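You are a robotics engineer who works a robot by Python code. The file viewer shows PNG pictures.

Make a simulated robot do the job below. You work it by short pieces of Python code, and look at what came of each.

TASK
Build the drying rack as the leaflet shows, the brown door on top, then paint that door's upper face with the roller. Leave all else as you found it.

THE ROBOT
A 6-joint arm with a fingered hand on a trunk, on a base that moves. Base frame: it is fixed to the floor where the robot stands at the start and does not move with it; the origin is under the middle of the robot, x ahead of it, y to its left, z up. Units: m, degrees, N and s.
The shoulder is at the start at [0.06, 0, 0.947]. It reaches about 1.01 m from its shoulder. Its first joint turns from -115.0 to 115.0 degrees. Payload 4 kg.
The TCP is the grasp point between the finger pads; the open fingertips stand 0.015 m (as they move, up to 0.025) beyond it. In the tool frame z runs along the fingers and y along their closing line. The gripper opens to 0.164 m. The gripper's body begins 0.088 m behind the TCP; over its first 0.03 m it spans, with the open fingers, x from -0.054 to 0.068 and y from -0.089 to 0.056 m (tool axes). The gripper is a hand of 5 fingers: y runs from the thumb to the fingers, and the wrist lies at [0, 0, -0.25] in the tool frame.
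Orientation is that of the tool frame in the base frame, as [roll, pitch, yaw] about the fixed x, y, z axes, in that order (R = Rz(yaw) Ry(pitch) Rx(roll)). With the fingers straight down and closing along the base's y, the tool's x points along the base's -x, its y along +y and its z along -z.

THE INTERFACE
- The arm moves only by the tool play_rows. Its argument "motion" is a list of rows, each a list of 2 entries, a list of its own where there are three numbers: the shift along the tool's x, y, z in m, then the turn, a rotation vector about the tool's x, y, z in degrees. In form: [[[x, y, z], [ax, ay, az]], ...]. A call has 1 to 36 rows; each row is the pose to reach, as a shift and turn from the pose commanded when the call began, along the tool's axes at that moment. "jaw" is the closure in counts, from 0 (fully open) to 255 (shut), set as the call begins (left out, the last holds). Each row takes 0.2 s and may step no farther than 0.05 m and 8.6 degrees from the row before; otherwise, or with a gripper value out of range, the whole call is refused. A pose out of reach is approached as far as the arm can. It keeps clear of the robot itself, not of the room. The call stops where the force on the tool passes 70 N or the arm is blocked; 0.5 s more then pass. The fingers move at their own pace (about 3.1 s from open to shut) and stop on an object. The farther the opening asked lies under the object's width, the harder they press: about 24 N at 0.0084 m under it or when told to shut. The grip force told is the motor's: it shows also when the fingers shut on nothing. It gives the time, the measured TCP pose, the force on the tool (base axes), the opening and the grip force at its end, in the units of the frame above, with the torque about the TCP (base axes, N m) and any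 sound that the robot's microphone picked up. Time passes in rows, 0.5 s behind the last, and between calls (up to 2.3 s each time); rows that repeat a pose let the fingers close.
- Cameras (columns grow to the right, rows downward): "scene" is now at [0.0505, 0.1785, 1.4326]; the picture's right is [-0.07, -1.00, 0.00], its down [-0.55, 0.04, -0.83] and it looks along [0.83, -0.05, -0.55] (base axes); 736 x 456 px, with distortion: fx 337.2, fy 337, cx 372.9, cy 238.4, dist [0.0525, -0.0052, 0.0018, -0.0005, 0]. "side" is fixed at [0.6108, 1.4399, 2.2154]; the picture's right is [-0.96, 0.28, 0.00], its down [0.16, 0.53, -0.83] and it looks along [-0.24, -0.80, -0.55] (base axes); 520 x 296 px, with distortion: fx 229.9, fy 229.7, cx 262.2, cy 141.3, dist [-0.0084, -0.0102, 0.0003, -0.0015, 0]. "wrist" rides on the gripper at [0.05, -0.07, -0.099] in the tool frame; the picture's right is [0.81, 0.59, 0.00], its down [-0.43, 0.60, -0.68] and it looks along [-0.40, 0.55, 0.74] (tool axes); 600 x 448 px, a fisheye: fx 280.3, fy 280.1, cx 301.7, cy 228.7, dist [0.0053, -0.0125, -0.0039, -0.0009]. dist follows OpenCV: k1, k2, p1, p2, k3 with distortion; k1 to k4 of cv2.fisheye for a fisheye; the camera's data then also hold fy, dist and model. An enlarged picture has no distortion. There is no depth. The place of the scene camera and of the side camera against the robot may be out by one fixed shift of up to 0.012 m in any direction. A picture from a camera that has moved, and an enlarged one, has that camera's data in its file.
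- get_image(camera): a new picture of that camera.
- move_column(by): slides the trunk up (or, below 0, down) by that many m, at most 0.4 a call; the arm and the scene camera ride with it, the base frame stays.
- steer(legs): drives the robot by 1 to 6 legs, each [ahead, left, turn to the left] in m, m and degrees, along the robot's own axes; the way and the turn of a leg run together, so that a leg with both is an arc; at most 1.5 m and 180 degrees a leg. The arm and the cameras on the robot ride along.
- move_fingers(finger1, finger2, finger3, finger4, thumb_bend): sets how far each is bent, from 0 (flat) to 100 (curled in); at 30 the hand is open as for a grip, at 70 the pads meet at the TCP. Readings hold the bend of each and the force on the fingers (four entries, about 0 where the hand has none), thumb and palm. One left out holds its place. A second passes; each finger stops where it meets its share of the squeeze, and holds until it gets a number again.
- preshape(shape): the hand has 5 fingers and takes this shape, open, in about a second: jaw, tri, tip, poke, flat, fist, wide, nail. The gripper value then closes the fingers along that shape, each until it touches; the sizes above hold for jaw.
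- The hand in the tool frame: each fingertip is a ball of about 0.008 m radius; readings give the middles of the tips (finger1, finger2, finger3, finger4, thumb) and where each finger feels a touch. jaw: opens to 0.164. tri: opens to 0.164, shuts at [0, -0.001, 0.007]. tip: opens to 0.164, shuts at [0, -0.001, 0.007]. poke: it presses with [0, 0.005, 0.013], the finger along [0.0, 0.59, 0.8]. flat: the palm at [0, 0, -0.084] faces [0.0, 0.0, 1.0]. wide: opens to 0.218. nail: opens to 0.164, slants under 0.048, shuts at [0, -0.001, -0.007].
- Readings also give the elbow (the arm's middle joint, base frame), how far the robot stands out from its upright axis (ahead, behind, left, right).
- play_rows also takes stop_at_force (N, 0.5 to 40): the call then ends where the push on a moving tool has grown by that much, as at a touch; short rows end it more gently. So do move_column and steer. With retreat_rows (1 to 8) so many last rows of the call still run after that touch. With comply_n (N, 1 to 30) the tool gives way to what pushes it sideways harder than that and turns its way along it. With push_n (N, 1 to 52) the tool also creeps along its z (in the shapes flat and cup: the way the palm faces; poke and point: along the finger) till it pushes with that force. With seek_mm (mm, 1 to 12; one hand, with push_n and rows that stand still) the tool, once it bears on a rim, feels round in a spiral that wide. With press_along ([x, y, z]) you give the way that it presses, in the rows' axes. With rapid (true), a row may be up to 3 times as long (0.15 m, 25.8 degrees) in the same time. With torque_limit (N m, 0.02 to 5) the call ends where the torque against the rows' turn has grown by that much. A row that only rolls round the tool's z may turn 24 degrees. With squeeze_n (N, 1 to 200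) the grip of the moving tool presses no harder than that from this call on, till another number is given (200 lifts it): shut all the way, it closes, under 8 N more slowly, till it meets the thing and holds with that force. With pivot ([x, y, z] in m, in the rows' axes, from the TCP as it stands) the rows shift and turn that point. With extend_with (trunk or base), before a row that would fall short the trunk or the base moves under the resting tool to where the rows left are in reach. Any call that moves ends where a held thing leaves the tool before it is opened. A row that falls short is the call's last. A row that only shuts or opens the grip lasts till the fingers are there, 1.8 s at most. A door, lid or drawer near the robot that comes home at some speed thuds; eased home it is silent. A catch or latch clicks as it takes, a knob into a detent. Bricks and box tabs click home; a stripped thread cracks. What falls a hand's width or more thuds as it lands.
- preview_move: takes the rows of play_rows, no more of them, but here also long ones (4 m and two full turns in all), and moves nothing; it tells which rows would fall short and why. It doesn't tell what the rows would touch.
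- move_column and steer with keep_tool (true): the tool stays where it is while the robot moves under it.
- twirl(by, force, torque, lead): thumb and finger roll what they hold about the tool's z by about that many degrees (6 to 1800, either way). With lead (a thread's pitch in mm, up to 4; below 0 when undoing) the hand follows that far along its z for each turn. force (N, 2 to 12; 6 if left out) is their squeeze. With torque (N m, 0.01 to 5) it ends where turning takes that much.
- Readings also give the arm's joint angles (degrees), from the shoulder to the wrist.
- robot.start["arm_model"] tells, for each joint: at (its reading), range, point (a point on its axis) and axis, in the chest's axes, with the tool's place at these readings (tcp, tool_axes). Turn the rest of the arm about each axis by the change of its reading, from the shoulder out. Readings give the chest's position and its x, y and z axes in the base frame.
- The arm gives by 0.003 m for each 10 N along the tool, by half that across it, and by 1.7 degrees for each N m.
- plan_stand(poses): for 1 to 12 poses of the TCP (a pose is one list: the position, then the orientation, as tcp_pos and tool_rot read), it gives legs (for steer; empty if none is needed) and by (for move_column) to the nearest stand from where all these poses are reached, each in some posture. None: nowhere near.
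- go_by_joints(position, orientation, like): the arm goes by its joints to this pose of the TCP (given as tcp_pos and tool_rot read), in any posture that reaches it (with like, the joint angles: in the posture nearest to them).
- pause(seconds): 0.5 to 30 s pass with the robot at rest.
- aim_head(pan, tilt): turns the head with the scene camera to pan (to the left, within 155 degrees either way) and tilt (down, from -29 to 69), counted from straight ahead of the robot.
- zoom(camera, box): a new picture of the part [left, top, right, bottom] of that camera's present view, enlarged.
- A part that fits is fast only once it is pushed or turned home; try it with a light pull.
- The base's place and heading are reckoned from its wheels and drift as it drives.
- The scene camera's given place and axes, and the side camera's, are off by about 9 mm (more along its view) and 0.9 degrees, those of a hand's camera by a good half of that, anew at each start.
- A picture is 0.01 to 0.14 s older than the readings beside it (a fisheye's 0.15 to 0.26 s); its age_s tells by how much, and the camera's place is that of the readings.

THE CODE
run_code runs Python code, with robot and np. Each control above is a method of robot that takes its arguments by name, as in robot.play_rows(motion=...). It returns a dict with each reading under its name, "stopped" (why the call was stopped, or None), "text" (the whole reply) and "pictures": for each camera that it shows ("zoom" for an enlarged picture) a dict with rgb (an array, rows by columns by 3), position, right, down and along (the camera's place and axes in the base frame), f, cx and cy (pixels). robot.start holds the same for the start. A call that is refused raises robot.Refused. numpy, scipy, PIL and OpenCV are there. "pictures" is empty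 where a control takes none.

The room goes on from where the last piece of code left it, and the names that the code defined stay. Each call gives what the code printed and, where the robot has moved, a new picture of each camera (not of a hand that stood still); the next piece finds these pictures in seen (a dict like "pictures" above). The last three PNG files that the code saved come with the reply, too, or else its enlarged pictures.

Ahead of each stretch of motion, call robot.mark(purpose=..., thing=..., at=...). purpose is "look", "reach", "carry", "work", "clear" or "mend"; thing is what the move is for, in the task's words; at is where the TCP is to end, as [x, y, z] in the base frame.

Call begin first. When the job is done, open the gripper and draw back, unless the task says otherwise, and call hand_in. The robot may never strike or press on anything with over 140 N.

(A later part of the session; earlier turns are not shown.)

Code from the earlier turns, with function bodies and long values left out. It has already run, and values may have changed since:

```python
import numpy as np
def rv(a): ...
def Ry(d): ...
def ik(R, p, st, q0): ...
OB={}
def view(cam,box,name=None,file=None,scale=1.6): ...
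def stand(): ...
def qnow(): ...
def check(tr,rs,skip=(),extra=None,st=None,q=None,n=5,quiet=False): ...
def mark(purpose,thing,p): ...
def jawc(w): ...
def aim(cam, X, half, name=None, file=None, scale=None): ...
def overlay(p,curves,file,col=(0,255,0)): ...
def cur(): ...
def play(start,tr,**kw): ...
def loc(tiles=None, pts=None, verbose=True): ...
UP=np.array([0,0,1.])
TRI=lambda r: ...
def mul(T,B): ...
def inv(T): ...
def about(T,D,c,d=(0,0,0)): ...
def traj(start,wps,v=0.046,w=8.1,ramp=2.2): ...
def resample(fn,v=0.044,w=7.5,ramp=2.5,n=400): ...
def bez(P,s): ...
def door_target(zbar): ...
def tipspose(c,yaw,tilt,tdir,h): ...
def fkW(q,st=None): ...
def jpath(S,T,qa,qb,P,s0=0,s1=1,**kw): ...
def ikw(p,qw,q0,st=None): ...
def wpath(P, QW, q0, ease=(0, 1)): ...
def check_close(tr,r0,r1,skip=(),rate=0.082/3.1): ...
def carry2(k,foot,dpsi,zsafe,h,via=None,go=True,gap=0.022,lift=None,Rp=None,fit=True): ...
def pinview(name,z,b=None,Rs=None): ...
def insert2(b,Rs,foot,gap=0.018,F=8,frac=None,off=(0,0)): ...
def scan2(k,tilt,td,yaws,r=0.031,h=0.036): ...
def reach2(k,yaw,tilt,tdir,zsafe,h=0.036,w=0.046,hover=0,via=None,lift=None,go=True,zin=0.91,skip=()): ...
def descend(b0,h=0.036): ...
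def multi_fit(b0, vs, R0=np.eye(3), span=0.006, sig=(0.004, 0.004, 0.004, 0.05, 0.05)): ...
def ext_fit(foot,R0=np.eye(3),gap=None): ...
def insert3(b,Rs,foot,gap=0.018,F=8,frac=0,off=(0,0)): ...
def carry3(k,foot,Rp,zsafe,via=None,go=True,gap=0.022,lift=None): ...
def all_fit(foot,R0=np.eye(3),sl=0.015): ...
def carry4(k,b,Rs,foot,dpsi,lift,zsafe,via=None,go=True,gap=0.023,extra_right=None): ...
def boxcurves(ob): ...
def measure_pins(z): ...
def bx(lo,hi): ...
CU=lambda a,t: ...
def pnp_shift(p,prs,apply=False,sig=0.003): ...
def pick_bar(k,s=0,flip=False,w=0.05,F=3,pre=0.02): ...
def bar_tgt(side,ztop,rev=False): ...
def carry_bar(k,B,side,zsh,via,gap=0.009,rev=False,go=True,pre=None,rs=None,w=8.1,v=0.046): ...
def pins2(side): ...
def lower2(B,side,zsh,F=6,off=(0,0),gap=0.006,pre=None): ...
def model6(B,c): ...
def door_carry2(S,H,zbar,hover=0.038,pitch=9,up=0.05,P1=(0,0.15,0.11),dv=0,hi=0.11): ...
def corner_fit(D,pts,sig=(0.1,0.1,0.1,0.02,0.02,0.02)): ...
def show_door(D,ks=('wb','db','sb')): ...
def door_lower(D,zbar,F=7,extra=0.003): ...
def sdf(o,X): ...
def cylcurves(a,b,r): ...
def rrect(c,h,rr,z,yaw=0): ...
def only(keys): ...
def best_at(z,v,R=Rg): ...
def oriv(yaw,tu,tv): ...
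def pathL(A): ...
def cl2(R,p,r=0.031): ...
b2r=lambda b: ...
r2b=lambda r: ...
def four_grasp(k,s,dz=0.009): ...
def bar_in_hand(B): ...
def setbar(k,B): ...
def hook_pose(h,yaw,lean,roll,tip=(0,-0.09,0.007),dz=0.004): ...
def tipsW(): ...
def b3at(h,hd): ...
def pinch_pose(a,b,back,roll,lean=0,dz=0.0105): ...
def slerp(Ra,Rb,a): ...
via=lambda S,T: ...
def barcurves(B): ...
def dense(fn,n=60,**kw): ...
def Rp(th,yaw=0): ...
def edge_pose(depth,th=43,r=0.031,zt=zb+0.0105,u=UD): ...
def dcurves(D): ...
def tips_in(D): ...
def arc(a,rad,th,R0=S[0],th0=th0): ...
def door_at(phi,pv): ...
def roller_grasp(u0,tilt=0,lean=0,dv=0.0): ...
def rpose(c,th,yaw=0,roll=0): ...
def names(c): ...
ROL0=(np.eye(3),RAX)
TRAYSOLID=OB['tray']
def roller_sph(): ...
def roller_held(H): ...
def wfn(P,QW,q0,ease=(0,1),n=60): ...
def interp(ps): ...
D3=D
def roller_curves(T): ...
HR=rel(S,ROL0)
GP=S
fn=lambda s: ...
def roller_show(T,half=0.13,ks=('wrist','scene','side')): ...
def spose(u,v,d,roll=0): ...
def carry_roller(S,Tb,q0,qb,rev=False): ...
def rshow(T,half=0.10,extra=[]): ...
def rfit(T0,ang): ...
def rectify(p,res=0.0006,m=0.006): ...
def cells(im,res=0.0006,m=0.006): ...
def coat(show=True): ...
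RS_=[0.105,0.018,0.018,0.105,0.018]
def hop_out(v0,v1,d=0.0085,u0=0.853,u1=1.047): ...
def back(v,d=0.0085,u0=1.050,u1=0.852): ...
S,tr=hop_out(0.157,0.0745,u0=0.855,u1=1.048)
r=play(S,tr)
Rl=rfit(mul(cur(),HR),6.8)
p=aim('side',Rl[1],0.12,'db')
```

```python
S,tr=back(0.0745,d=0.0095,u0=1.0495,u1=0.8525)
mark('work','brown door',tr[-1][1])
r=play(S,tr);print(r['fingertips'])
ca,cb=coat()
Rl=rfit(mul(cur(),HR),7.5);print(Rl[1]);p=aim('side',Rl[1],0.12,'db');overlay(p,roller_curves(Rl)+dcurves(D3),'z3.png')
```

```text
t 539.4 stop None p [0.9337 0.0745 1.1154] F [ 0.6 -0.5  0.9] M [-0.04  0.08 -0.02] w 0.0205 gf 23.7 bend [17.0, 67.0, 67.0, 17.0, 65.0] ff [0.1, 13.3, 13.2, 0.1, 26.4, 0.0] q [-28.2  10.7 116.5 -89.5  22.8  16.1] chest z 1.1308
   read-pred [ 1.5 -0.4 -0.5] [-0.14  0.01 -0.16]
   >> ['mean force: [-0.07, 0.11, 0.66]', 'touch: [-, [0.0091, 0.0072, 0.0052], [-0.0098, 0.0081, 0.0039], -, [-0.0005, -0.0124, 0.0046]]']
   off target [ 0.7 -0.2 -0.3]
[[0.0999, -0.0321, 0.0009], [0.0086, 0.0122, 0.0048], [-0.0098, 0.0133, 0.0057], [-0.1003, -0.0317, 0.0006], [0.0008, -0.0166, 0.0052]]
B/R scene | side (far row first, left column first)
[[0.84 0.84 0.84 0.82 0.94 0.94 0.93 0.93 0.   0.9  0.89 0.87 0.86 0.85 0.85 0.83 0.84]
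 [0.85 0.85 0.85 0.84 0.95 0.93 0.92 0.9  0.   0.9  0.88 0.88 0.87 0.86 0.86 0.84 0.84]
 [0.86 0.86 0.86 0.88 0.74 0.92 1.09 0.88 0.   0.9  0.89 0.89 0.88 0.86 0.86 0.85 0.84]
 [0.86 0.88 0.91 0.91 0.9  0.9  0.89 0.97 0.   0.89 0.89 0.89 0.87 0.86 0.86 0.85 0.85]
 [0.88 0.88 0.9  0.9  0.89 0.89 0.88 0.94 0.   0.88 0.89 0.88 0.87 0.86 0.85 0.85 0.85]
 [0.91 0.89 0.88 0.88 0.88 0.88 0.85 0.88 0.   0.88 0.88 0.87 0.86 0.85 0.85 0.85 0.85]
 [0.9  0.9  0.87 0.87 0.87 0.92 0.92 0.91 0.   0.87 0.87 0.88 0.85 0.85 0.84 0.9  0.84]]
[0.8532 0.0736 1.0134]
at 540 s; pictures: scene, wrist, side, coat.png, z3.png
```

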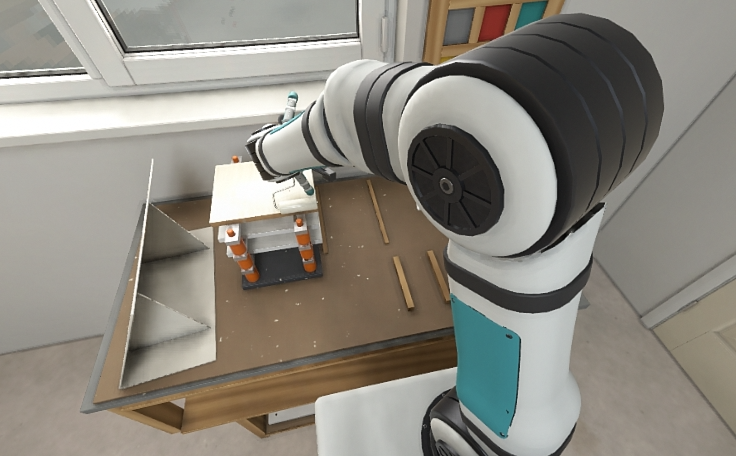

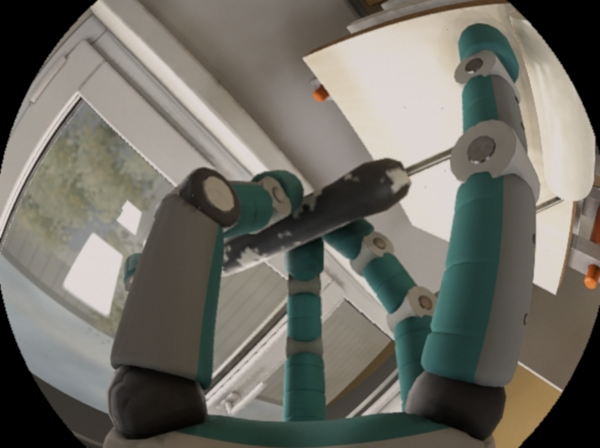

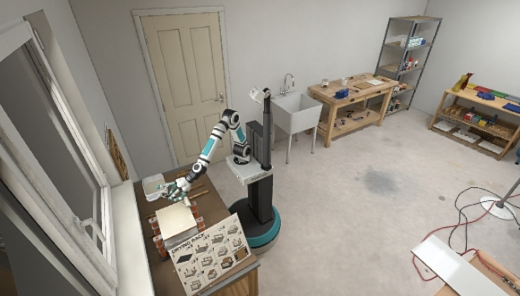

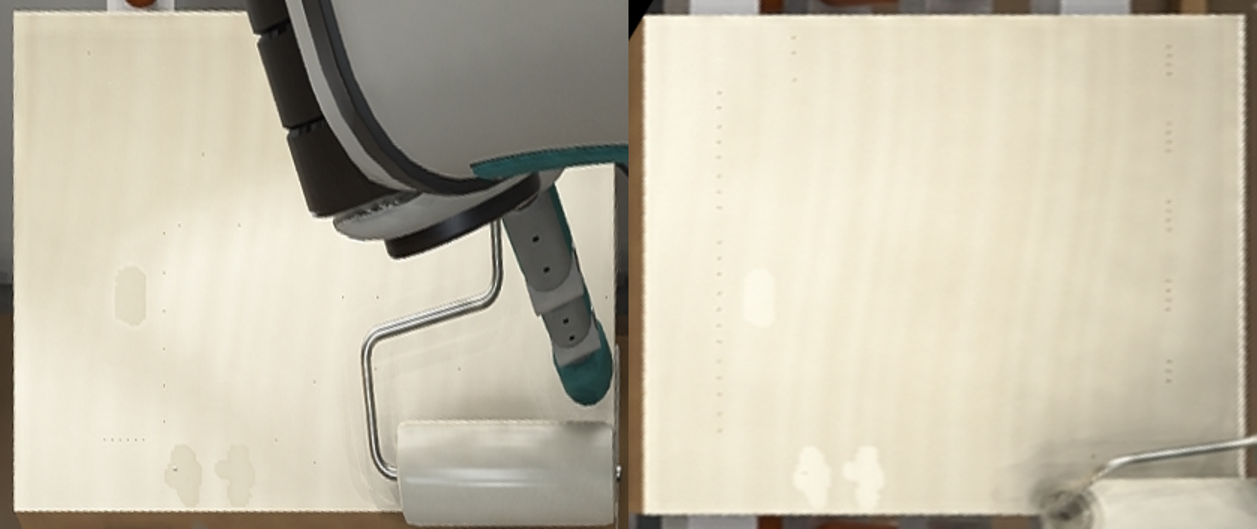

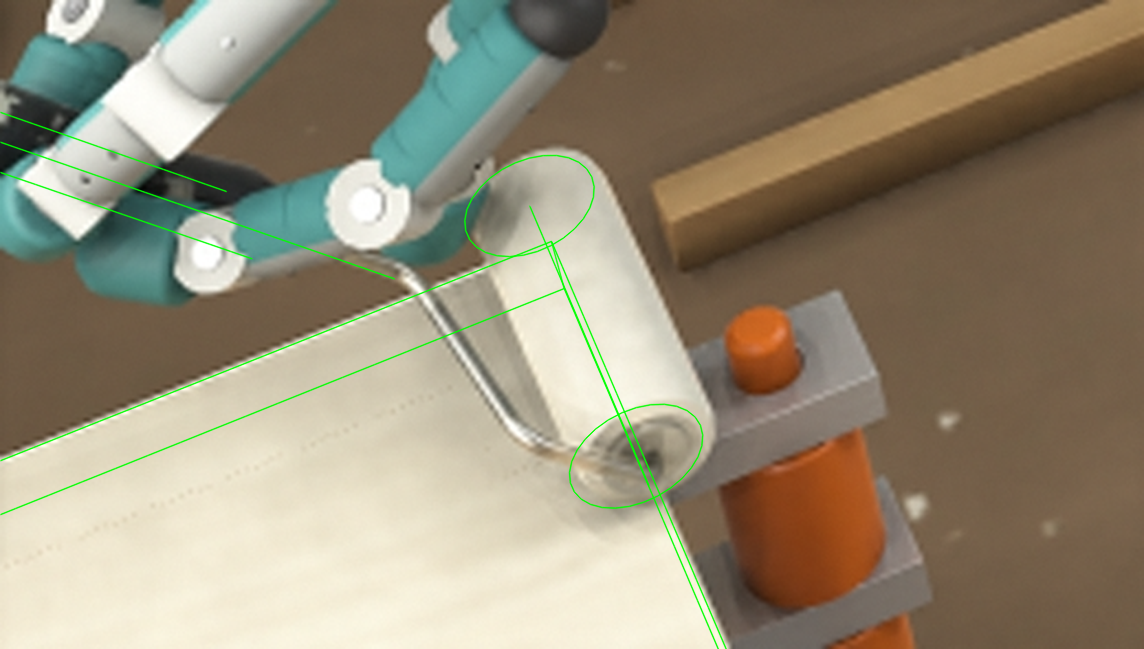

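```python
S=cur();q0=qnow();st=stand()
A=spose(0.856,0.0745,-0.012);qa,e=ik(A[0],A[1],st,q0)
M=rpose([0.865,-0.075,0.985],42,0);qm,e=ik(M[0],M[1],st,np.array([-10,10,115,-30,15,-50.]));print(qa.round(),qm.round(),e)
Hh=(GP[0],GP[1]+UP*0.035);qh,e=ik(Hh[0],Hh[1],st,np.array([6,60,63,0,58,-96.]))
P=[A[1],A[1]+[0,-0.01,0.035],np.array([0.95,-0.06,1.15]),np.array([0.99,-0.19,1.03]),Hh[1]+[0,0.003,0.08],Hh[1]]
psR=[(slerp(S[0],A[0],a_),S[1]+(A[1]-S[1])*a_) for a_ in np.linspace(0,1,4)[:-1]]+wfn(P,[qa[3:],np.array([-45,32,-35.]),qh[3:]],qa,(0.02,0.92))
psR[-1]=Hh
trR=resample(interp(psR),v=0.04,w=7)
OB['tray']=TRAYSOLID
check(trR[1:],RS_,extra=roller_held(HR))
print(np.round([mul(T,HR)[1] for T in trR],3).tolist())
```

```text
[-29.   8. 117. -84.  23.  10.] [ -8.  13. 112. -18.  16. -66.] 8.787172118722426e-13
15 rows; ik err 0.0 qmin [-29.   6.  62. -84.  23. -96.] qmax [  6.  60. 117.  -0.  59.  10.] dq 11.0 
   [(0.0168, 'door3', 'held', 2), (0.0231, 'tray', 'f5', 14), (0.0307, 'nr3', 'held', 0), (0.032, 'br3', 'held', 0), (0.0335, 'stick2', 'held', 14)]
[[0.863, 0.074, 1.01], [0.857, 0.072, 1.03], [0.862, 0.039, 1.037], [0.864, 0.002, 1.032], [0.864, -0.033, 1.023], [0.863, -0.065, 1.012], [0.861, -0.092, 1.001], [0.86, -0.115, 0.989], [0.86, -0.137, 0.977], [0.861, -0.156, 0.963], [0.864, -0.174, 0.945], [0.868, -0.192, 0.922], [0.871, -0.205, 0.893], [0.874, -0.212, 0.862], [0.874, -0.213, 0.842], [0.874, -0.213, 0.836]]
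at 540 s; pictures: none, as the robot has not moved
```

```python
gR=interp(psR);k=[i for i,T in enumerate(psR) if mul(T,HR)[1][1]<-0.06][0];sk=k/(len(psR)-1);print(k,sk)
tr=resample(lambda s:gR(s*sk),v=0.036,w=7)
mark('carry','roller',GP[1])
r=play(S,tr);print(r['fingertips'])
ca,cb=coat()
p=aim('scene',D3[1]-UP*0.03,0.24,'sb','z2.png');p=aim('side',D3[1]-UP*0.03,0.27,'db','z3.png')
```

```text
27 0.43548387096774194
t 541.5 stop None p [ 0.9559 -0.0635  1.1037] F [-0.2  0.3 -1.1] M [ 0.    0.01 -0.01] w 0.0206 gf 23.4 bend [17.0, 67.0, 67.0, 17.0, 65.0] ff [0.0, 12.9, 13.3, 0.0, 25.9, 0.0] q [-16.6  13.3 108.4 -52.4  32.5 -27.5] chest z 1.1308
   read-pred [ 0.1 -0.5 -0.1] [ 0.47 -0.45  0.23]
   >> ['touch: [-, [0.0098, 0.0078, 0.0045], [-0.0104, 0.0084, 0.0037], -, [0.0004, -0.0119, 0.0047]]']
   off target [ 0.2 -0.2 -0.3]
[[0.0999, -0.0321, 0.0009], [0.0087, 0.0134, 0.0059], [-0.0098, 0.0133, 0.0057], [-0.1003, -0.0317, 0.0006], [0.0008, -0.0166, 0.0052]]
B/R scene | side (far row first, left column first)
[[0.84 0.84 0.84 0.83 0.83 0.84 0.84 0.84 0.   0.89 0.88 0.87 0.86 0.85 0.85 0.84 0.84]
 [0.84 0.85 0.84 0.84 0.84 0.84 0.84 0.85 0.   0.9  0.87 0.87 0.86 0.86 0.86 0.84 0.84]
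 [0.85 0.85 0.85 0.86 0.87 0.89 0.88 0.89 0.   0.9  0.89 0.88 0.87 0.86 0.86 0.85 0.85]
 [0.85 0.86 0.9  0.9  0.89 0.9  0.89 0.88 0.   0.88 0.89 0.89 0.87 0.86 0.86 0.85 0.85]
 [0.88 0.87 0.89 0.89 0.89 0.89 0.88 0.87 0.   0.87 0.88 0.88 0.87 0.86 0.86 0.85 0.85]
 [0.9  0.88 0.87 0.88 0.88 0.88 0.88 0.87 0.   0.86 0.87 0.87 0.86 0.86 0.86 0.85 0.85]
 [0.89 0.89 0.86 0.87 0.87 0.87 0.87 0.87 0.   0.86 0.87 0.87 0.85 0.86 0.86 0.86 0.85]]
at 542 s; pictures: scene, wrist, side, coat.png, z2.png, z3.png
```

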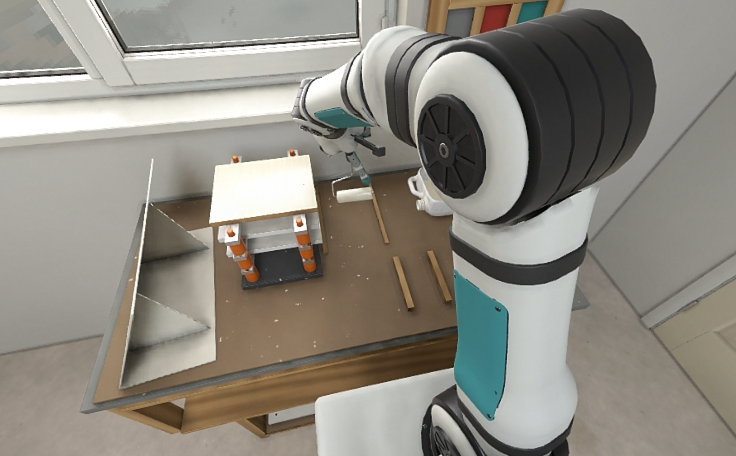

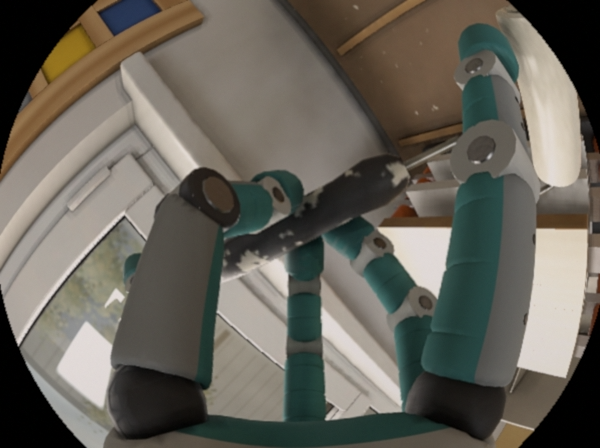

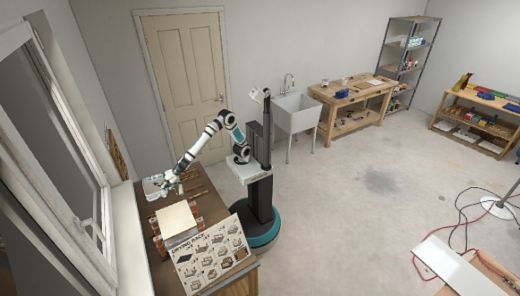

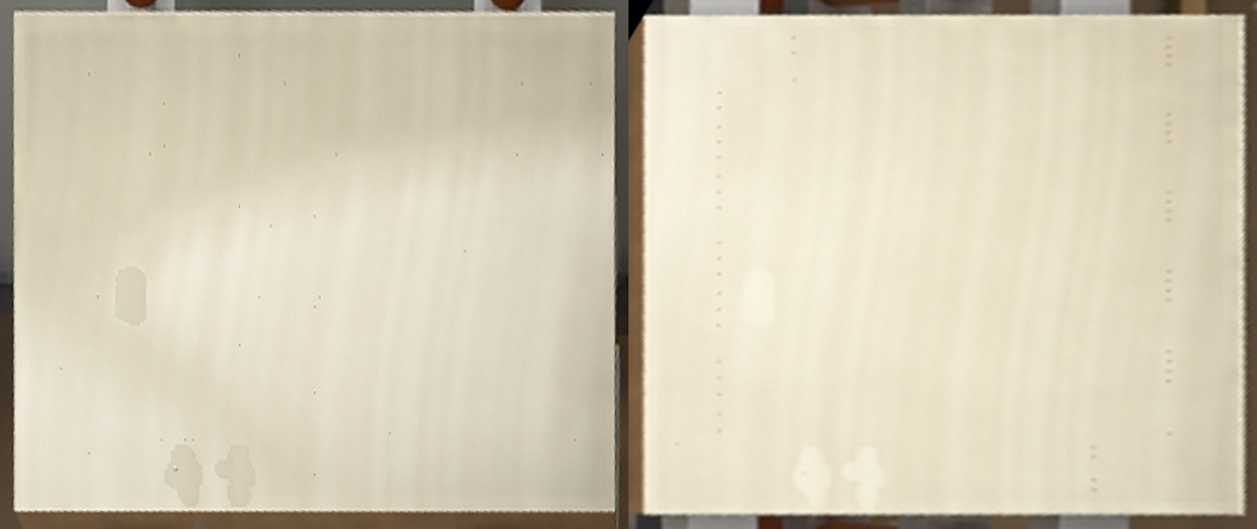

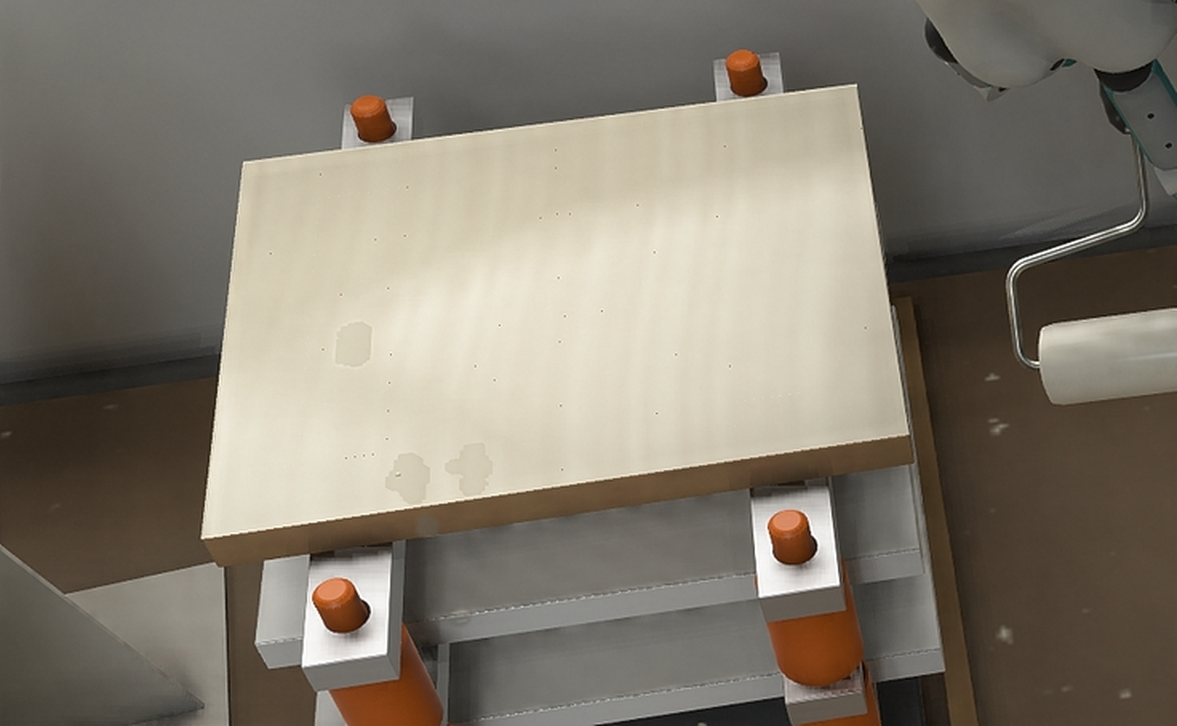

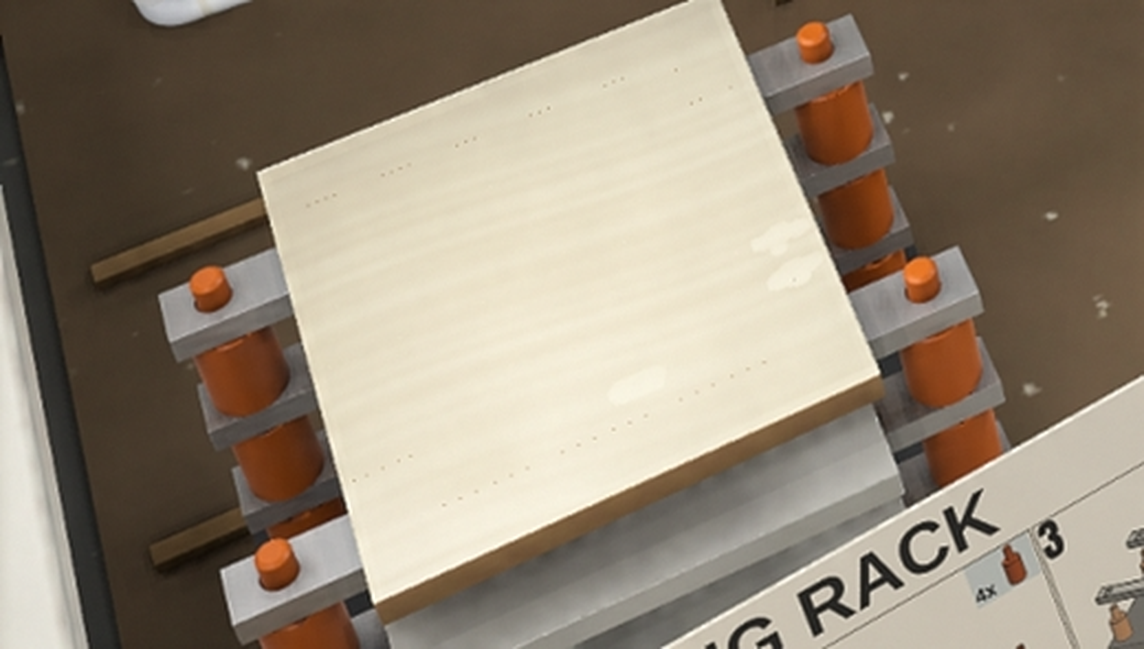

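```python
S=cur()
tr=resample(lambda s:gR(sk+s*(1-sk)),v=0.04,w=7)
r=play(S,tr);loc();print(r['fingertips'])
def rdef(ang):
    S=cur();return about(mul(S,HR),rv(S[0][:,1]*np.radians(ang)),S[1]+S[0]@[0,-0.0013,0.005])
for ang in (0,3): print(rdef(ang)[1])
Rl=rdef(3)
c=Rl[1]+[0.08,0,0]
p=view('wrist',None,'wb',None,2);overlay(p,roller_curves(Rl),'z1.png')
p=aim('scene',c,0.14,'sb');overlay(p,roller_curves(Rl),'z2.png')
p=aim('side',c,0.14,'db');overlay(p,roller_curves(Rl),'z3.png')
```

```text
t 544.8 stop None p [ 1.005  -0.2128  0.8392] F [-0.8 -0.5 -1.1] M [-0.03 -0.01  0.  ] w 0.0201 gf 23.7 bend [17.0, 67.0, 67.0, 17.0, 65.0] ff [0.1, 13.2, 12.5, 0.0, 25.7, 0.0] q [  6.1  59.1  63.6   0.1  58.9 -96.2] chest z 1.1302
   read-pred [1.  0.3 2.1] [ 0.4  -0.19  0.09]
   >> ['touch: [-, [0.0087, 0.0076, 0.005], [-0.0092, 0.0075, 0.0033], -, [-0.0004, -0.0114, 0.0057]]']
   off target [0.2 0.3 0.7]
   loc 7 specks rms 0.39 delta [-1.4  2.5  1.2] [ 0.07 -0.27  0.01] sd [0.7 0.5 0.5] p [ 1.0036 -0.2103  0.8404]
[[0.0999, -0.0321, 0.0009], [0.0087, 0.0134, 0.0059], [-0.0098, 0.0133, 0.0057], [-0.1003, -0.0317, 0.0006], [0.0008, -0.0166, 0.0052]]
[ 0.8731 -0.2108  0.8368]
[ 0.8734 -0.2109  0.8436]
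at 545 s; pictures: scene, wrist, side, z1.png, z2.png, z3.png
```

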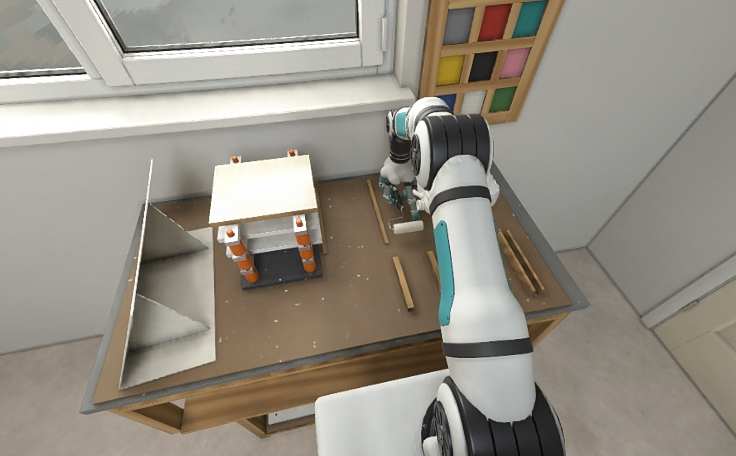

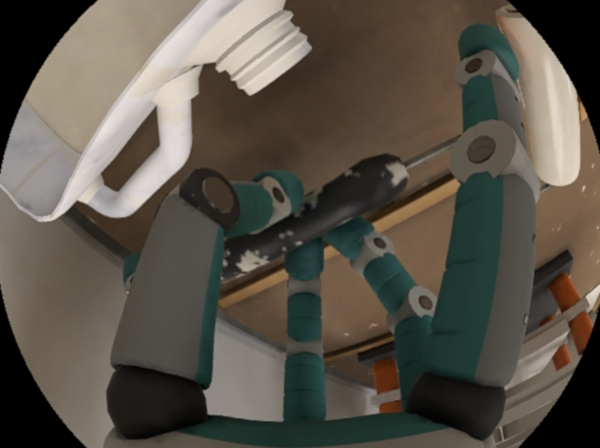

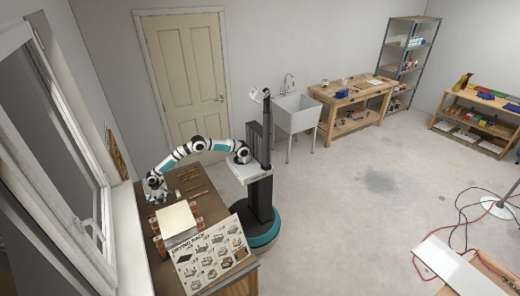

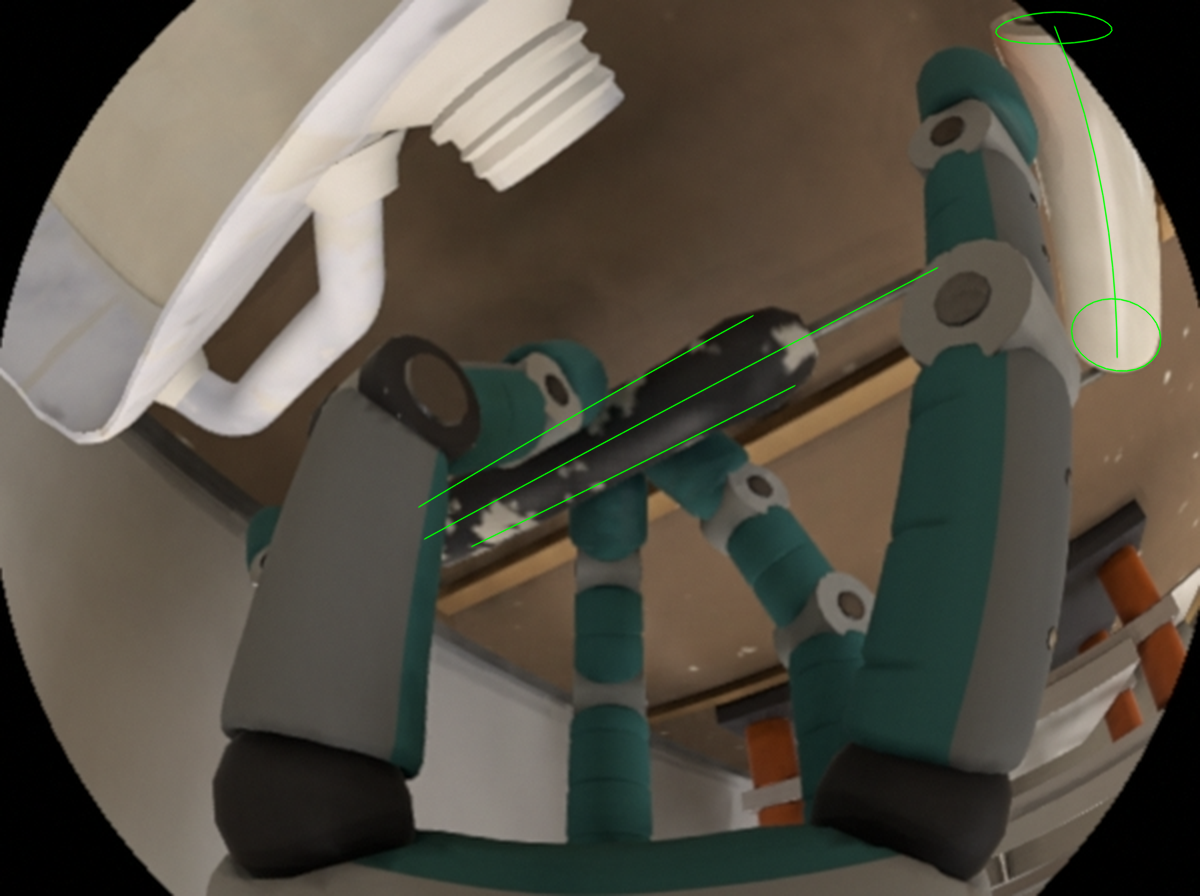

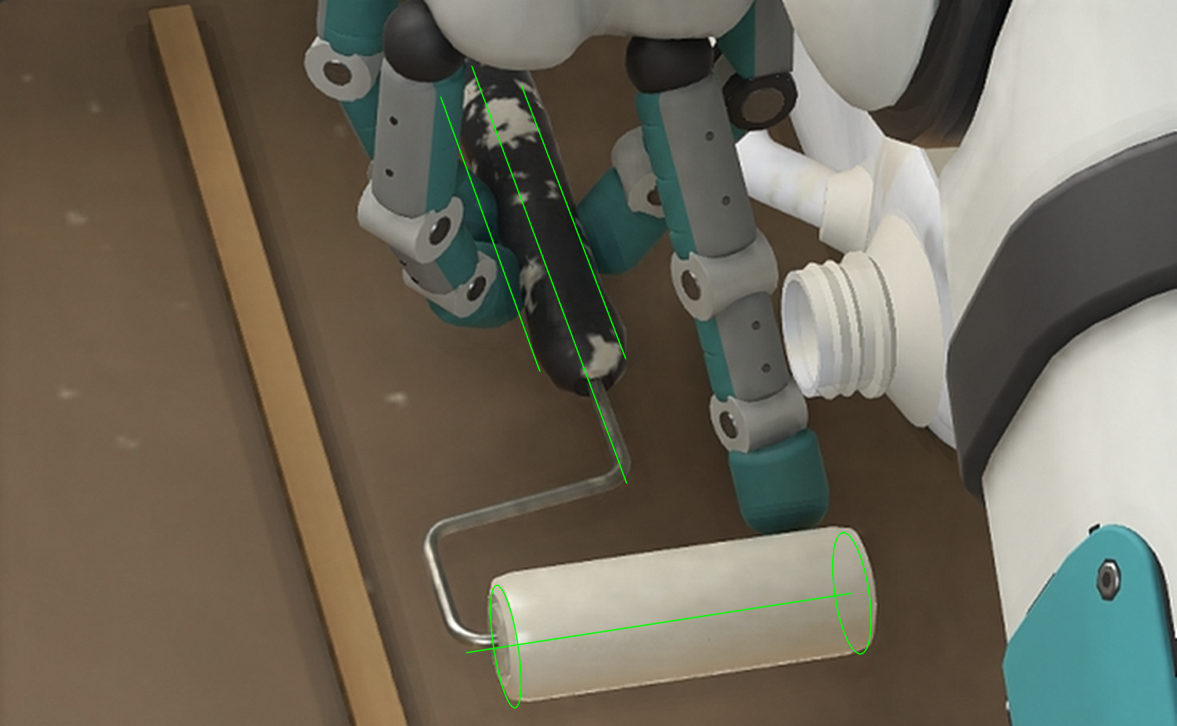

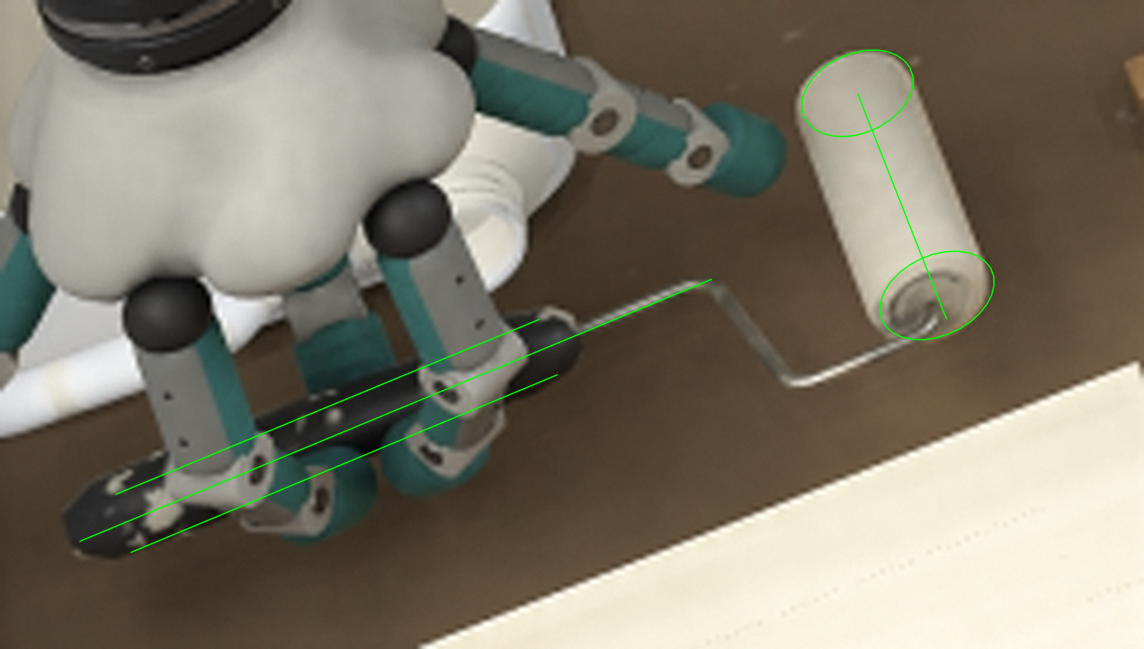

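```python
import inspect
S=cur()
print(S)
print(GP)
print(qnow())
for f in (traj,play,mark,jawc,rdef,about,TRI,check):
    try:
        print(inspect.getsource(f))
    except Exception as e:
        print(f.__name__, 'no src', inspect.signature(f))
print(HR, ROL0)
print(rdef(3))
print(tipsW())
```

```text
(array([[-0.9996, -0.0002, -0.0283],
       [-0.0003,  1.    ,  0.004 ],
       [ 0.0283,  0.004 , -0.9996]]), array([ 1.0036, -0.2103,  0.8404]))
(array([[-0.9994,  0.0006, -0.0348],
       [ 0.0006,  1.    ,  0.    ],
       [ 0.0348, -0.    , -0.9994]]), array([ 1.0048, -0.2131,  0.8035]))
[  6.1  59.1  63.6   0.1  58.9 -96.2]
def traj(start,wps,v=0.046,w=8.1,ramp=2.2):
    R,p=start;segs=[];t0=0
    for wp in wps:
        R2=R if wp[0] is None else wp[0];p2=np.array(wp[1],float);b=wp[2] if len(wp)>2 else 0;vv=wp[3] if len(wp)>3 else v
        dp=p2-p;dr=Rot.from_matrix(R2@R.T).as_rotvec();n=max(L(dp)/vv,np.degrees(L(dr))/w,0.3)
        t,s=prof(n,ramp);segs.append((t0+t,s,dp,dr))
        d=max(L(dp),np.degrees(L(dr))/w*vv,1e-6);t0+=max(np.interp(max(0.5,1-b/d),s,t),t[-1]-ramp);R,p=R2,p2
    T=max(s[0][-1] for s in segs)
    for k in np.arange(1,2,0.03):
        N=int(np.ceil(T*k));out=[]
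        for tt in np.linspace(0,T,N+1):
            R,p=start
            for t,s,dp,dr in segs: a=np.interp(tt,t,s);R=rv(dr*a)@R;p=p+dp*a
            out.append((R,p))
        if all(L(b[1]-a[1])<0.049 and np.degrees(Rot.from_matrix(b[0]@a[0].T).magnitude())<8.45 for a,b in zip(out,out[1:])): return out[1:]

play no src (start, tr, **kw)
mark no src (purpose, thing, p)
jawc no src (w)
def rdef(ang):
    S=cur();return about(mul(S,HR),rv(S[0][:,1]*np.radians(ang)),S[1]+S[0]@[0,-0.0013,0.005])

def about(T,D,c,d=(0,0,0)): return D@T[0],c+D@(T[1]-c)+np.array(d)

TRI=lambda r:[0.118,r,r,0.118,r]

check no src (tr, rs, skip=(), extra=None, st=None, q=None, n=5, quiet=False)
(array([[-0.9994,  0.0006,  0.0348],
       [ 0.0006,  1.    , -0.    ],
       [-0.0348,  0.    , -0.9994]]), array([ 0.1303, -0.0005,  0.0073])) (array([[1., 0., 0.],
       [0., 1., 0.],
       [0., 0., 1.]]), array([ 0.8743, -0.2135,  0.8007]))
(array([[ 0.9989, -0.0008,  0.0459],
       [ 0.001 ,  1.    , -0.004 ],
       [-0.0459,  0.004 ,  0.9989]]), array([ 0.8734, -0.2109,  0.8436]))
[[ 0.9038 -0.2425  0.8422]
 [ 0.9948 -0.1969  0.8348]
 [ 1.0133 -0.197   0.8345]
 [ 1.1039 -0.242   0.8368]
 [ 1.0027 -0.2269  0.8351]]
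at 545 s; pictures: none, as the robot has not moved
```

```python
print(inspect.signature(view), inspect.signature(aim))
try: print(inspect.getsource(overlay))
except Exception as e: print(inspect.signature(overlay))
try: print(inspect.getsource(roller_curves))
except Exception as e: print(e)
for c in ('scene','side','wrist'):
    r=robot.get_image(camera=c)
    from PIL import Image
    Image.fromarray(r['pictures'][c]['rgb']).resize((r['pictures'][c]['rgb'].shape[1]*2,r['pictures'][c]['rgb'].shape[0]*2),Image.LANCZOS).save(f'/tmp/now_{c}.png')
print(r['text'])
```

```text
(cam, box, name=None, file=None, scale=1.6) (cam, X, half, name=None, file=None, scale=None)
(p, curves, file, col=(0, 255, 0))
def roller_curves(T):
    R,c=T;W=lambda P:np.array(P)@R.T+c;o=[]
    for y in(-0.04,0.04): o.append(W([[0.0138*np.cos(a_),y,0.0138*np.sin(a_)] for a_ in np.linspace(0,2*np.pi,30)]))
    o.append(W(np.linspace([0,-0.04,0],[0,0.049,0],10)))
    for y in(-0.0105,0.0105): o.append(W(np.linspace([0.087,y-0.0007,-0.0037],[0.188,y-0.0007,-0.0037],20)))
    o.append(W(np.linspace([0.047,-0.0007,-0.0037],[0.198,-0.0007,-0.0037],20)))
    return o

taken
at 545 s; pictures: now_scene.png, now_side.png, now_wrist.png
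```

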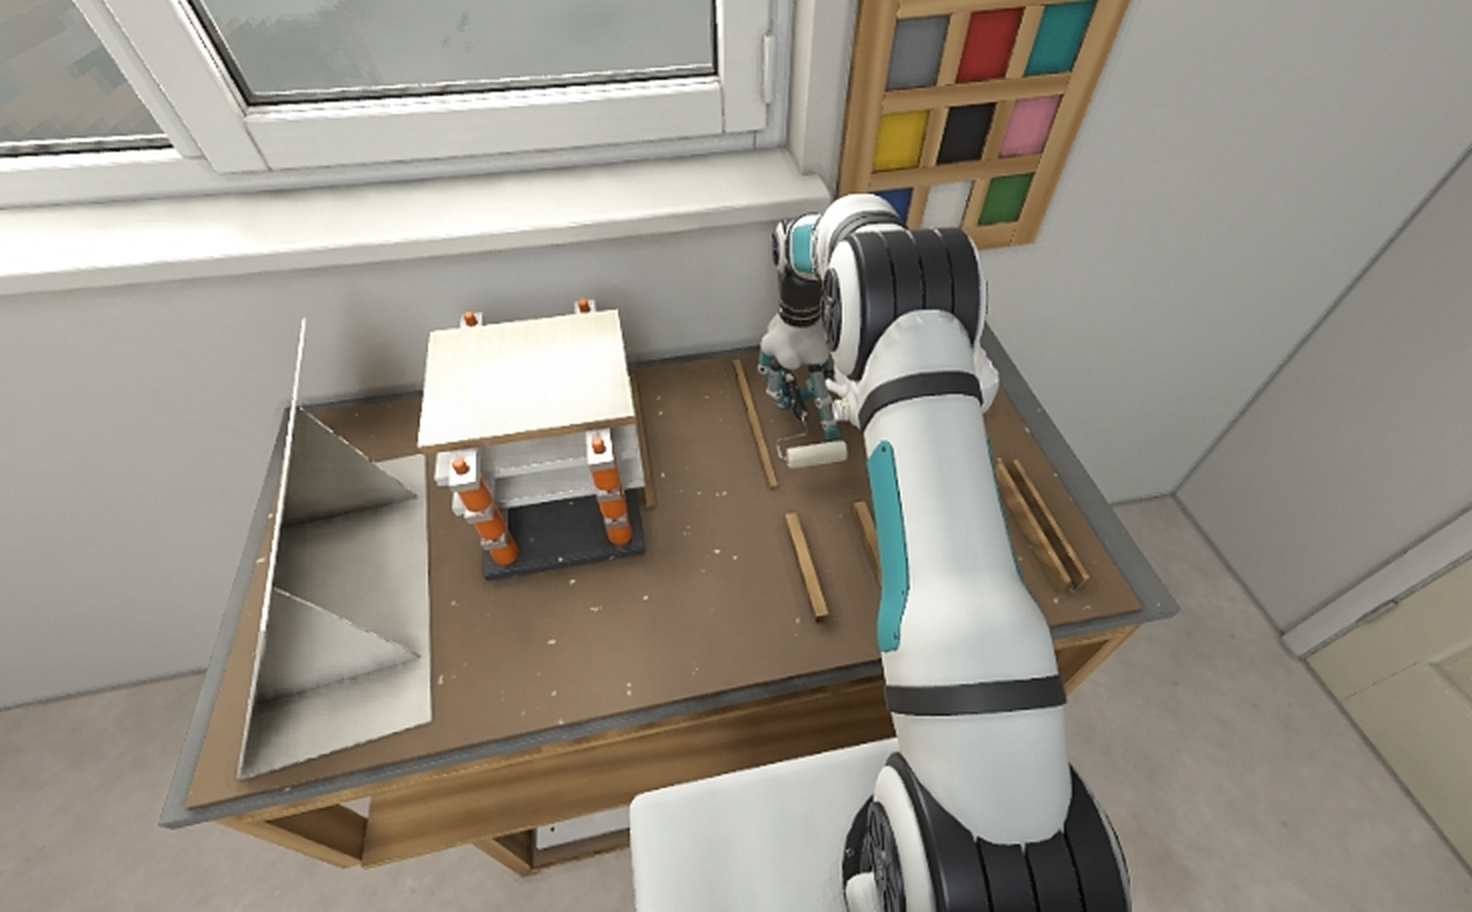

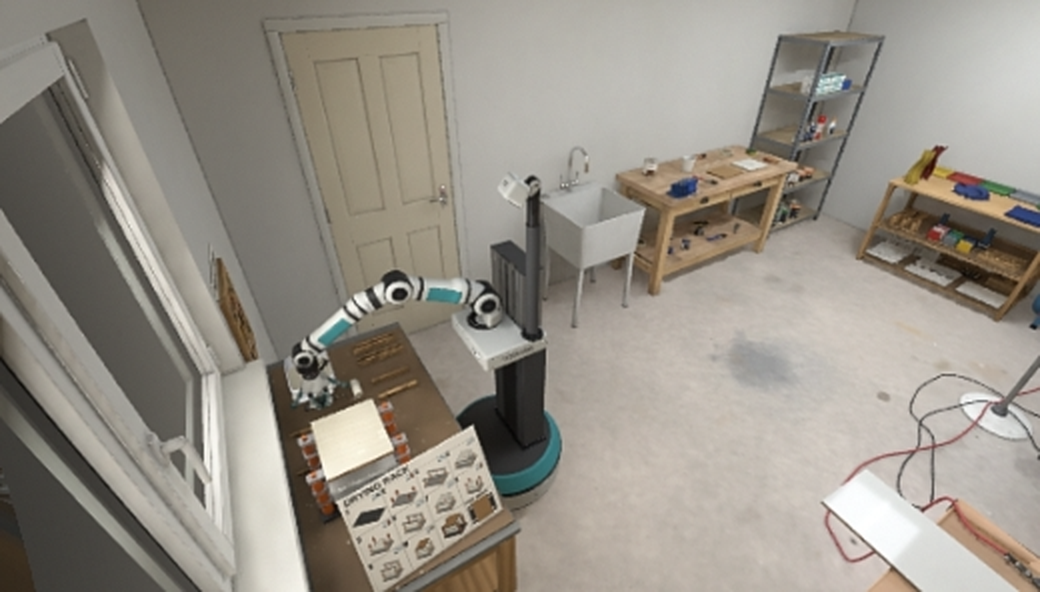

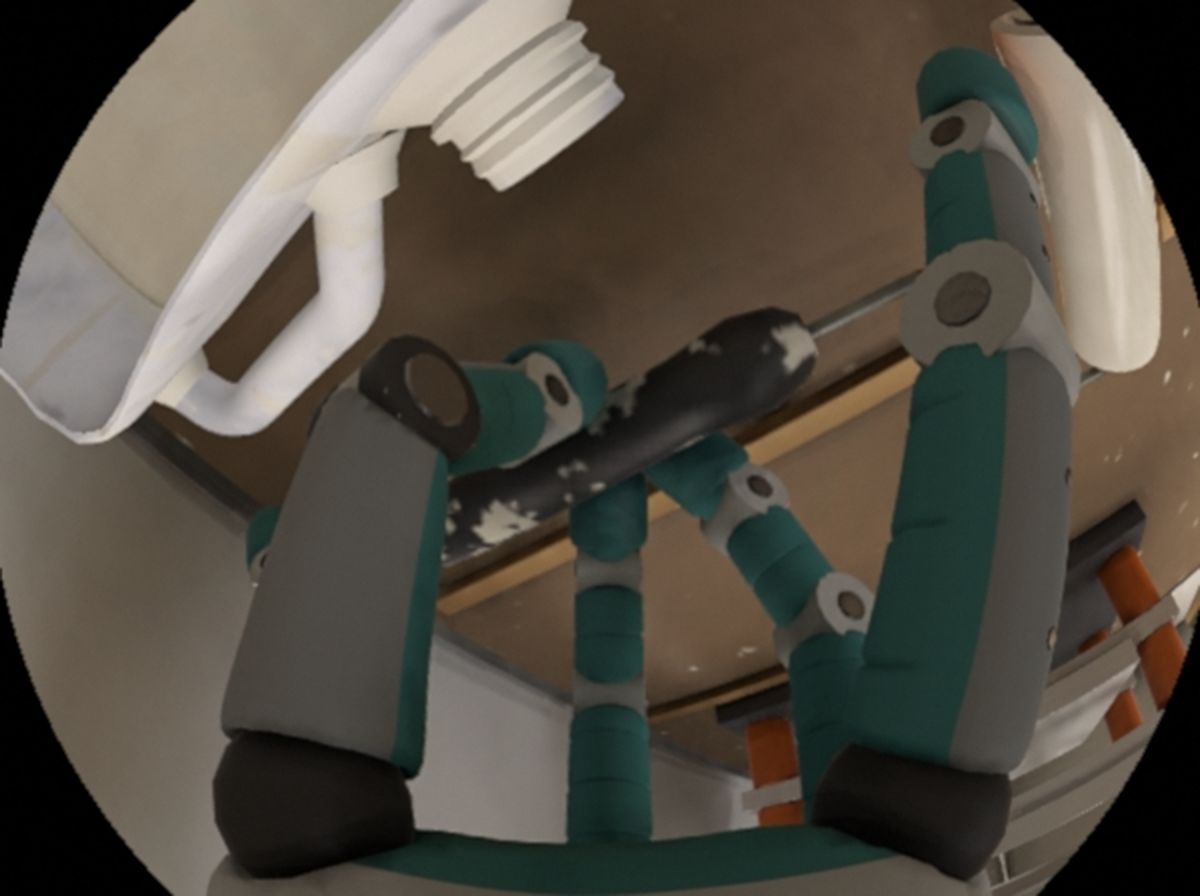

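```python
S=cur()
Ht=mul(inv(S),rdef(3)) if 'inv' in globals() else None
pin=GP[1]+GP[0]@np.array([0,-0.0013,0.005])
GE=about(GP,Ry(-2.6),pin)
print(GE)
if Ht is not None: print('roller end',mul(GE,Ht))
tr=traj(S,[(GE[0],GE[1]+[0,0,0.010],0.006,0.02),(GE[0],GE[1]+[0,0,-0.0003],0,0.004)])
print(len(tr),[np.round(t[1],4).tolist() for t in tr])
try: print(check(tr,TRI(0.016)))
except Exception as e: print('check err',e)
```

```text
(array([[-0.9999,  0.0006,  0.0106],
       [ 0.0006,  1.    ,  0.    ],
       [-0.0106,  0.    , -0.9999]]), array([ 1.0046, -0.2131,  0.8035]))
roller end (array([[ 1.   ,  0.   ,  0.007],
       [ 0.   ,  1.   , -0.   ],
       [-0.007,  0.   ,  1.   ]]), array([ 0.8743, -0.2135,  0.8016]))
8 [[1.0038, -0.2107, 0.8368], [1.0041, -0.2118, 0.8262], [1.0045, -0.2128, 0.8162], [1.0046, -0.2131, 0.8121], [1.0046, -0.2131, 0.8094], [1.0046, -0.2131, 0.806], [1.0046, -0.2131, 0.8039], [1.0046, -0.2131, 0.8032]]
8 rows; ik err 0.0 qmin [  6.  59.  65.   0.  52. -96.] qmax [  6.  61.  67.   0.  58. -96.] dq 2.0 
   [(-0.0001, 'bench', 't2', 7), (0.0102, 'tray', 'f5', 7), (0.0242, 'stick2', 'f2', 7), (0.0733, 'wall', 't4', 3), (0.0774, 'bat2', 't1', 7)]
(np.float64(9.887308889716996e-11), [(-0.0001, 'bench', 't2', 7), (0.0102, 'tray', 'f5', 7), (0.0242, 'stick2', 'f2', 7), (0.0733, 'wall', 't4', 3), (0.0774, 'bat2', 't1', 7)], array([  6.3353,  61.0321,  66.3828,   0.0764,  52.019 , -96.2593]))
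at 545 s; pictures: none, as the robot has not moved
```

```python
mark('carry','roller',GE[1])
r=play(S,tr,stop_at_force=3)
print(r['text'] if isinstance(r,dict) else r)
print(cur()); print(tipsW())
```

```text
t 547.4 stop stopped in row 8: the force on the tool changed by as much as was asked; the commanded pose now lies on the row's line, as far along as the tool got p [ 1.0053 -0.2133  0.8035] F [0.  0.  0.2] M [ 0.02 -0.01  0.  ] w 0.02 gf 24.2 bend [17.0, 67.0, 67.0, 17.0, 65.0] ff [0.0, 14.5, 11.8, 0.1, 24.8, 0.0] q [  6.2  61.3  65.3  -0.2  53.1 -96.1] chest z 1.1302
   >> ['touch: [-, [0.0091, 0.0081, 0.0056], [-0.0096, 0.0079, 0.0041], -, [0.0001, -0.0121, 0.0054]]', "stopped in row 8: the force on the tool changed by as much as was asked; the commanded pose now lies on the row's line, as far along as the tool got"]
   off target [ 0.7 -0.2  0.3]
t: 547.4
tcp_pos: [1.0236, 0.0387, 0.8036]
tool_rot: [-179.8, 0.1, -165.6]
force: [0.0, 0.0, 0.2]
ft_torque: [0.02, -0.01, 0.0]
grip_width: 0.02
grip_force: 24.2
shape: tri
bend: [17.0, 67.0, 67.0, 17.0, 65.0]
finger forces: [0.0, 14.5, 11.8, 0.1, 24.8, 0.0]
fingertips: [[0.0999, -0.0321, 0.0009], [0.0088, 0.0126, 0.0051], [-0.0098, 0.0133, 0.0057], [-0.1003, -0.0317, 0.0006], [0.0001, -0.0163, 0.0068]]
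touch: [-, [0.0091, 0.0081, 0.0056], [-0.0096, 0.0079, 0.0041], -, [0.0001, -0.0121, 0.0054]]
joint angles: [6.2, 61.3, 0.0, 65.3, -0.2, 53.1, -96.1]
elbow: [0.677, -0.0125, 1.2651]
joints allow a turn about the tool's z of: [260.0, -70.0]
trunk travel left (down, up): [-0.658, 0.332]
robot x, y, heading: [0.2939, -0.0774, 14.4]
stands out: [0.847, 0.345, 0.321, 0.308]
chest position: [0.2971, -0.0717, 1.1302]
chest axes: [[0.9685, 0.2491, -0.0023], [-0.2491, 0.9685, -0.0006], [0.0021, 0.0012, 1.0]]
head pan, tilt: [-12.0, 52.0]
stopped in row 8: the force on the tool changed by as much as was asked; the commanded pose now lies on the row's line, as far along as the tool got
(array([[-1.    , -0.001 ,  0.0017],
       [-0.001 ,  1.    , -0.0034],
       [-0.0017, -0.0034, -1.    ]]), array([ 1.0053, -0.2133,  0.8035]))
[[ 0.9055 -0.2455  0.8025]
 [ 0.9965 -0.2007  0.7983]
 [ 1.0151 -0.2     0.7978]
 [ 1.1057 -0.2449  0.8032]
 [ 1.0053 -0.2296  0.7967]]
at 547 s; pictures: scene, wrist, side
```

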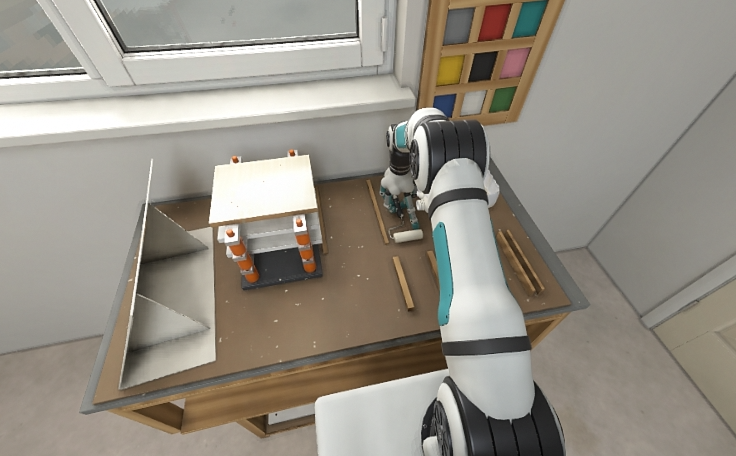

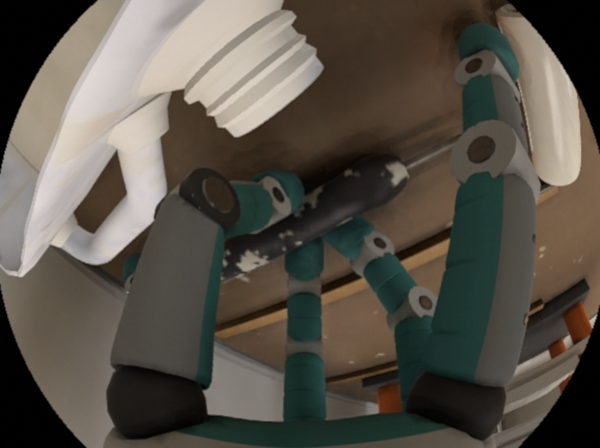

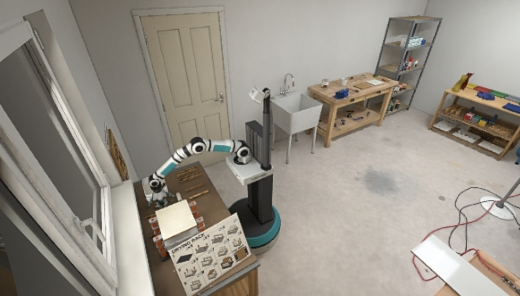

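```python
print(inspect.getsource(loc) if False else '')
p=aim('scene',np.array([0.91,-0.2135,0.80]),0.09,name='rs_dn',file='/tmp/a.png')
print(type(p), p.keys() if isinstance(p,dict) else '')
try:
    overlay(p,roller_curves(ROL0),'/tmp/b.png')
except Exception as e: print(e)
```

```text
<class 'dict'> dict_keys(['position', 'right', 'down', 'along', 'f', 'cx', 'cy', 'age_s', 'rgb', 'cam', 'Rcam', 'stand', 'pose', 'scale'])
at 547 s; pictures: a.png, b.png
```

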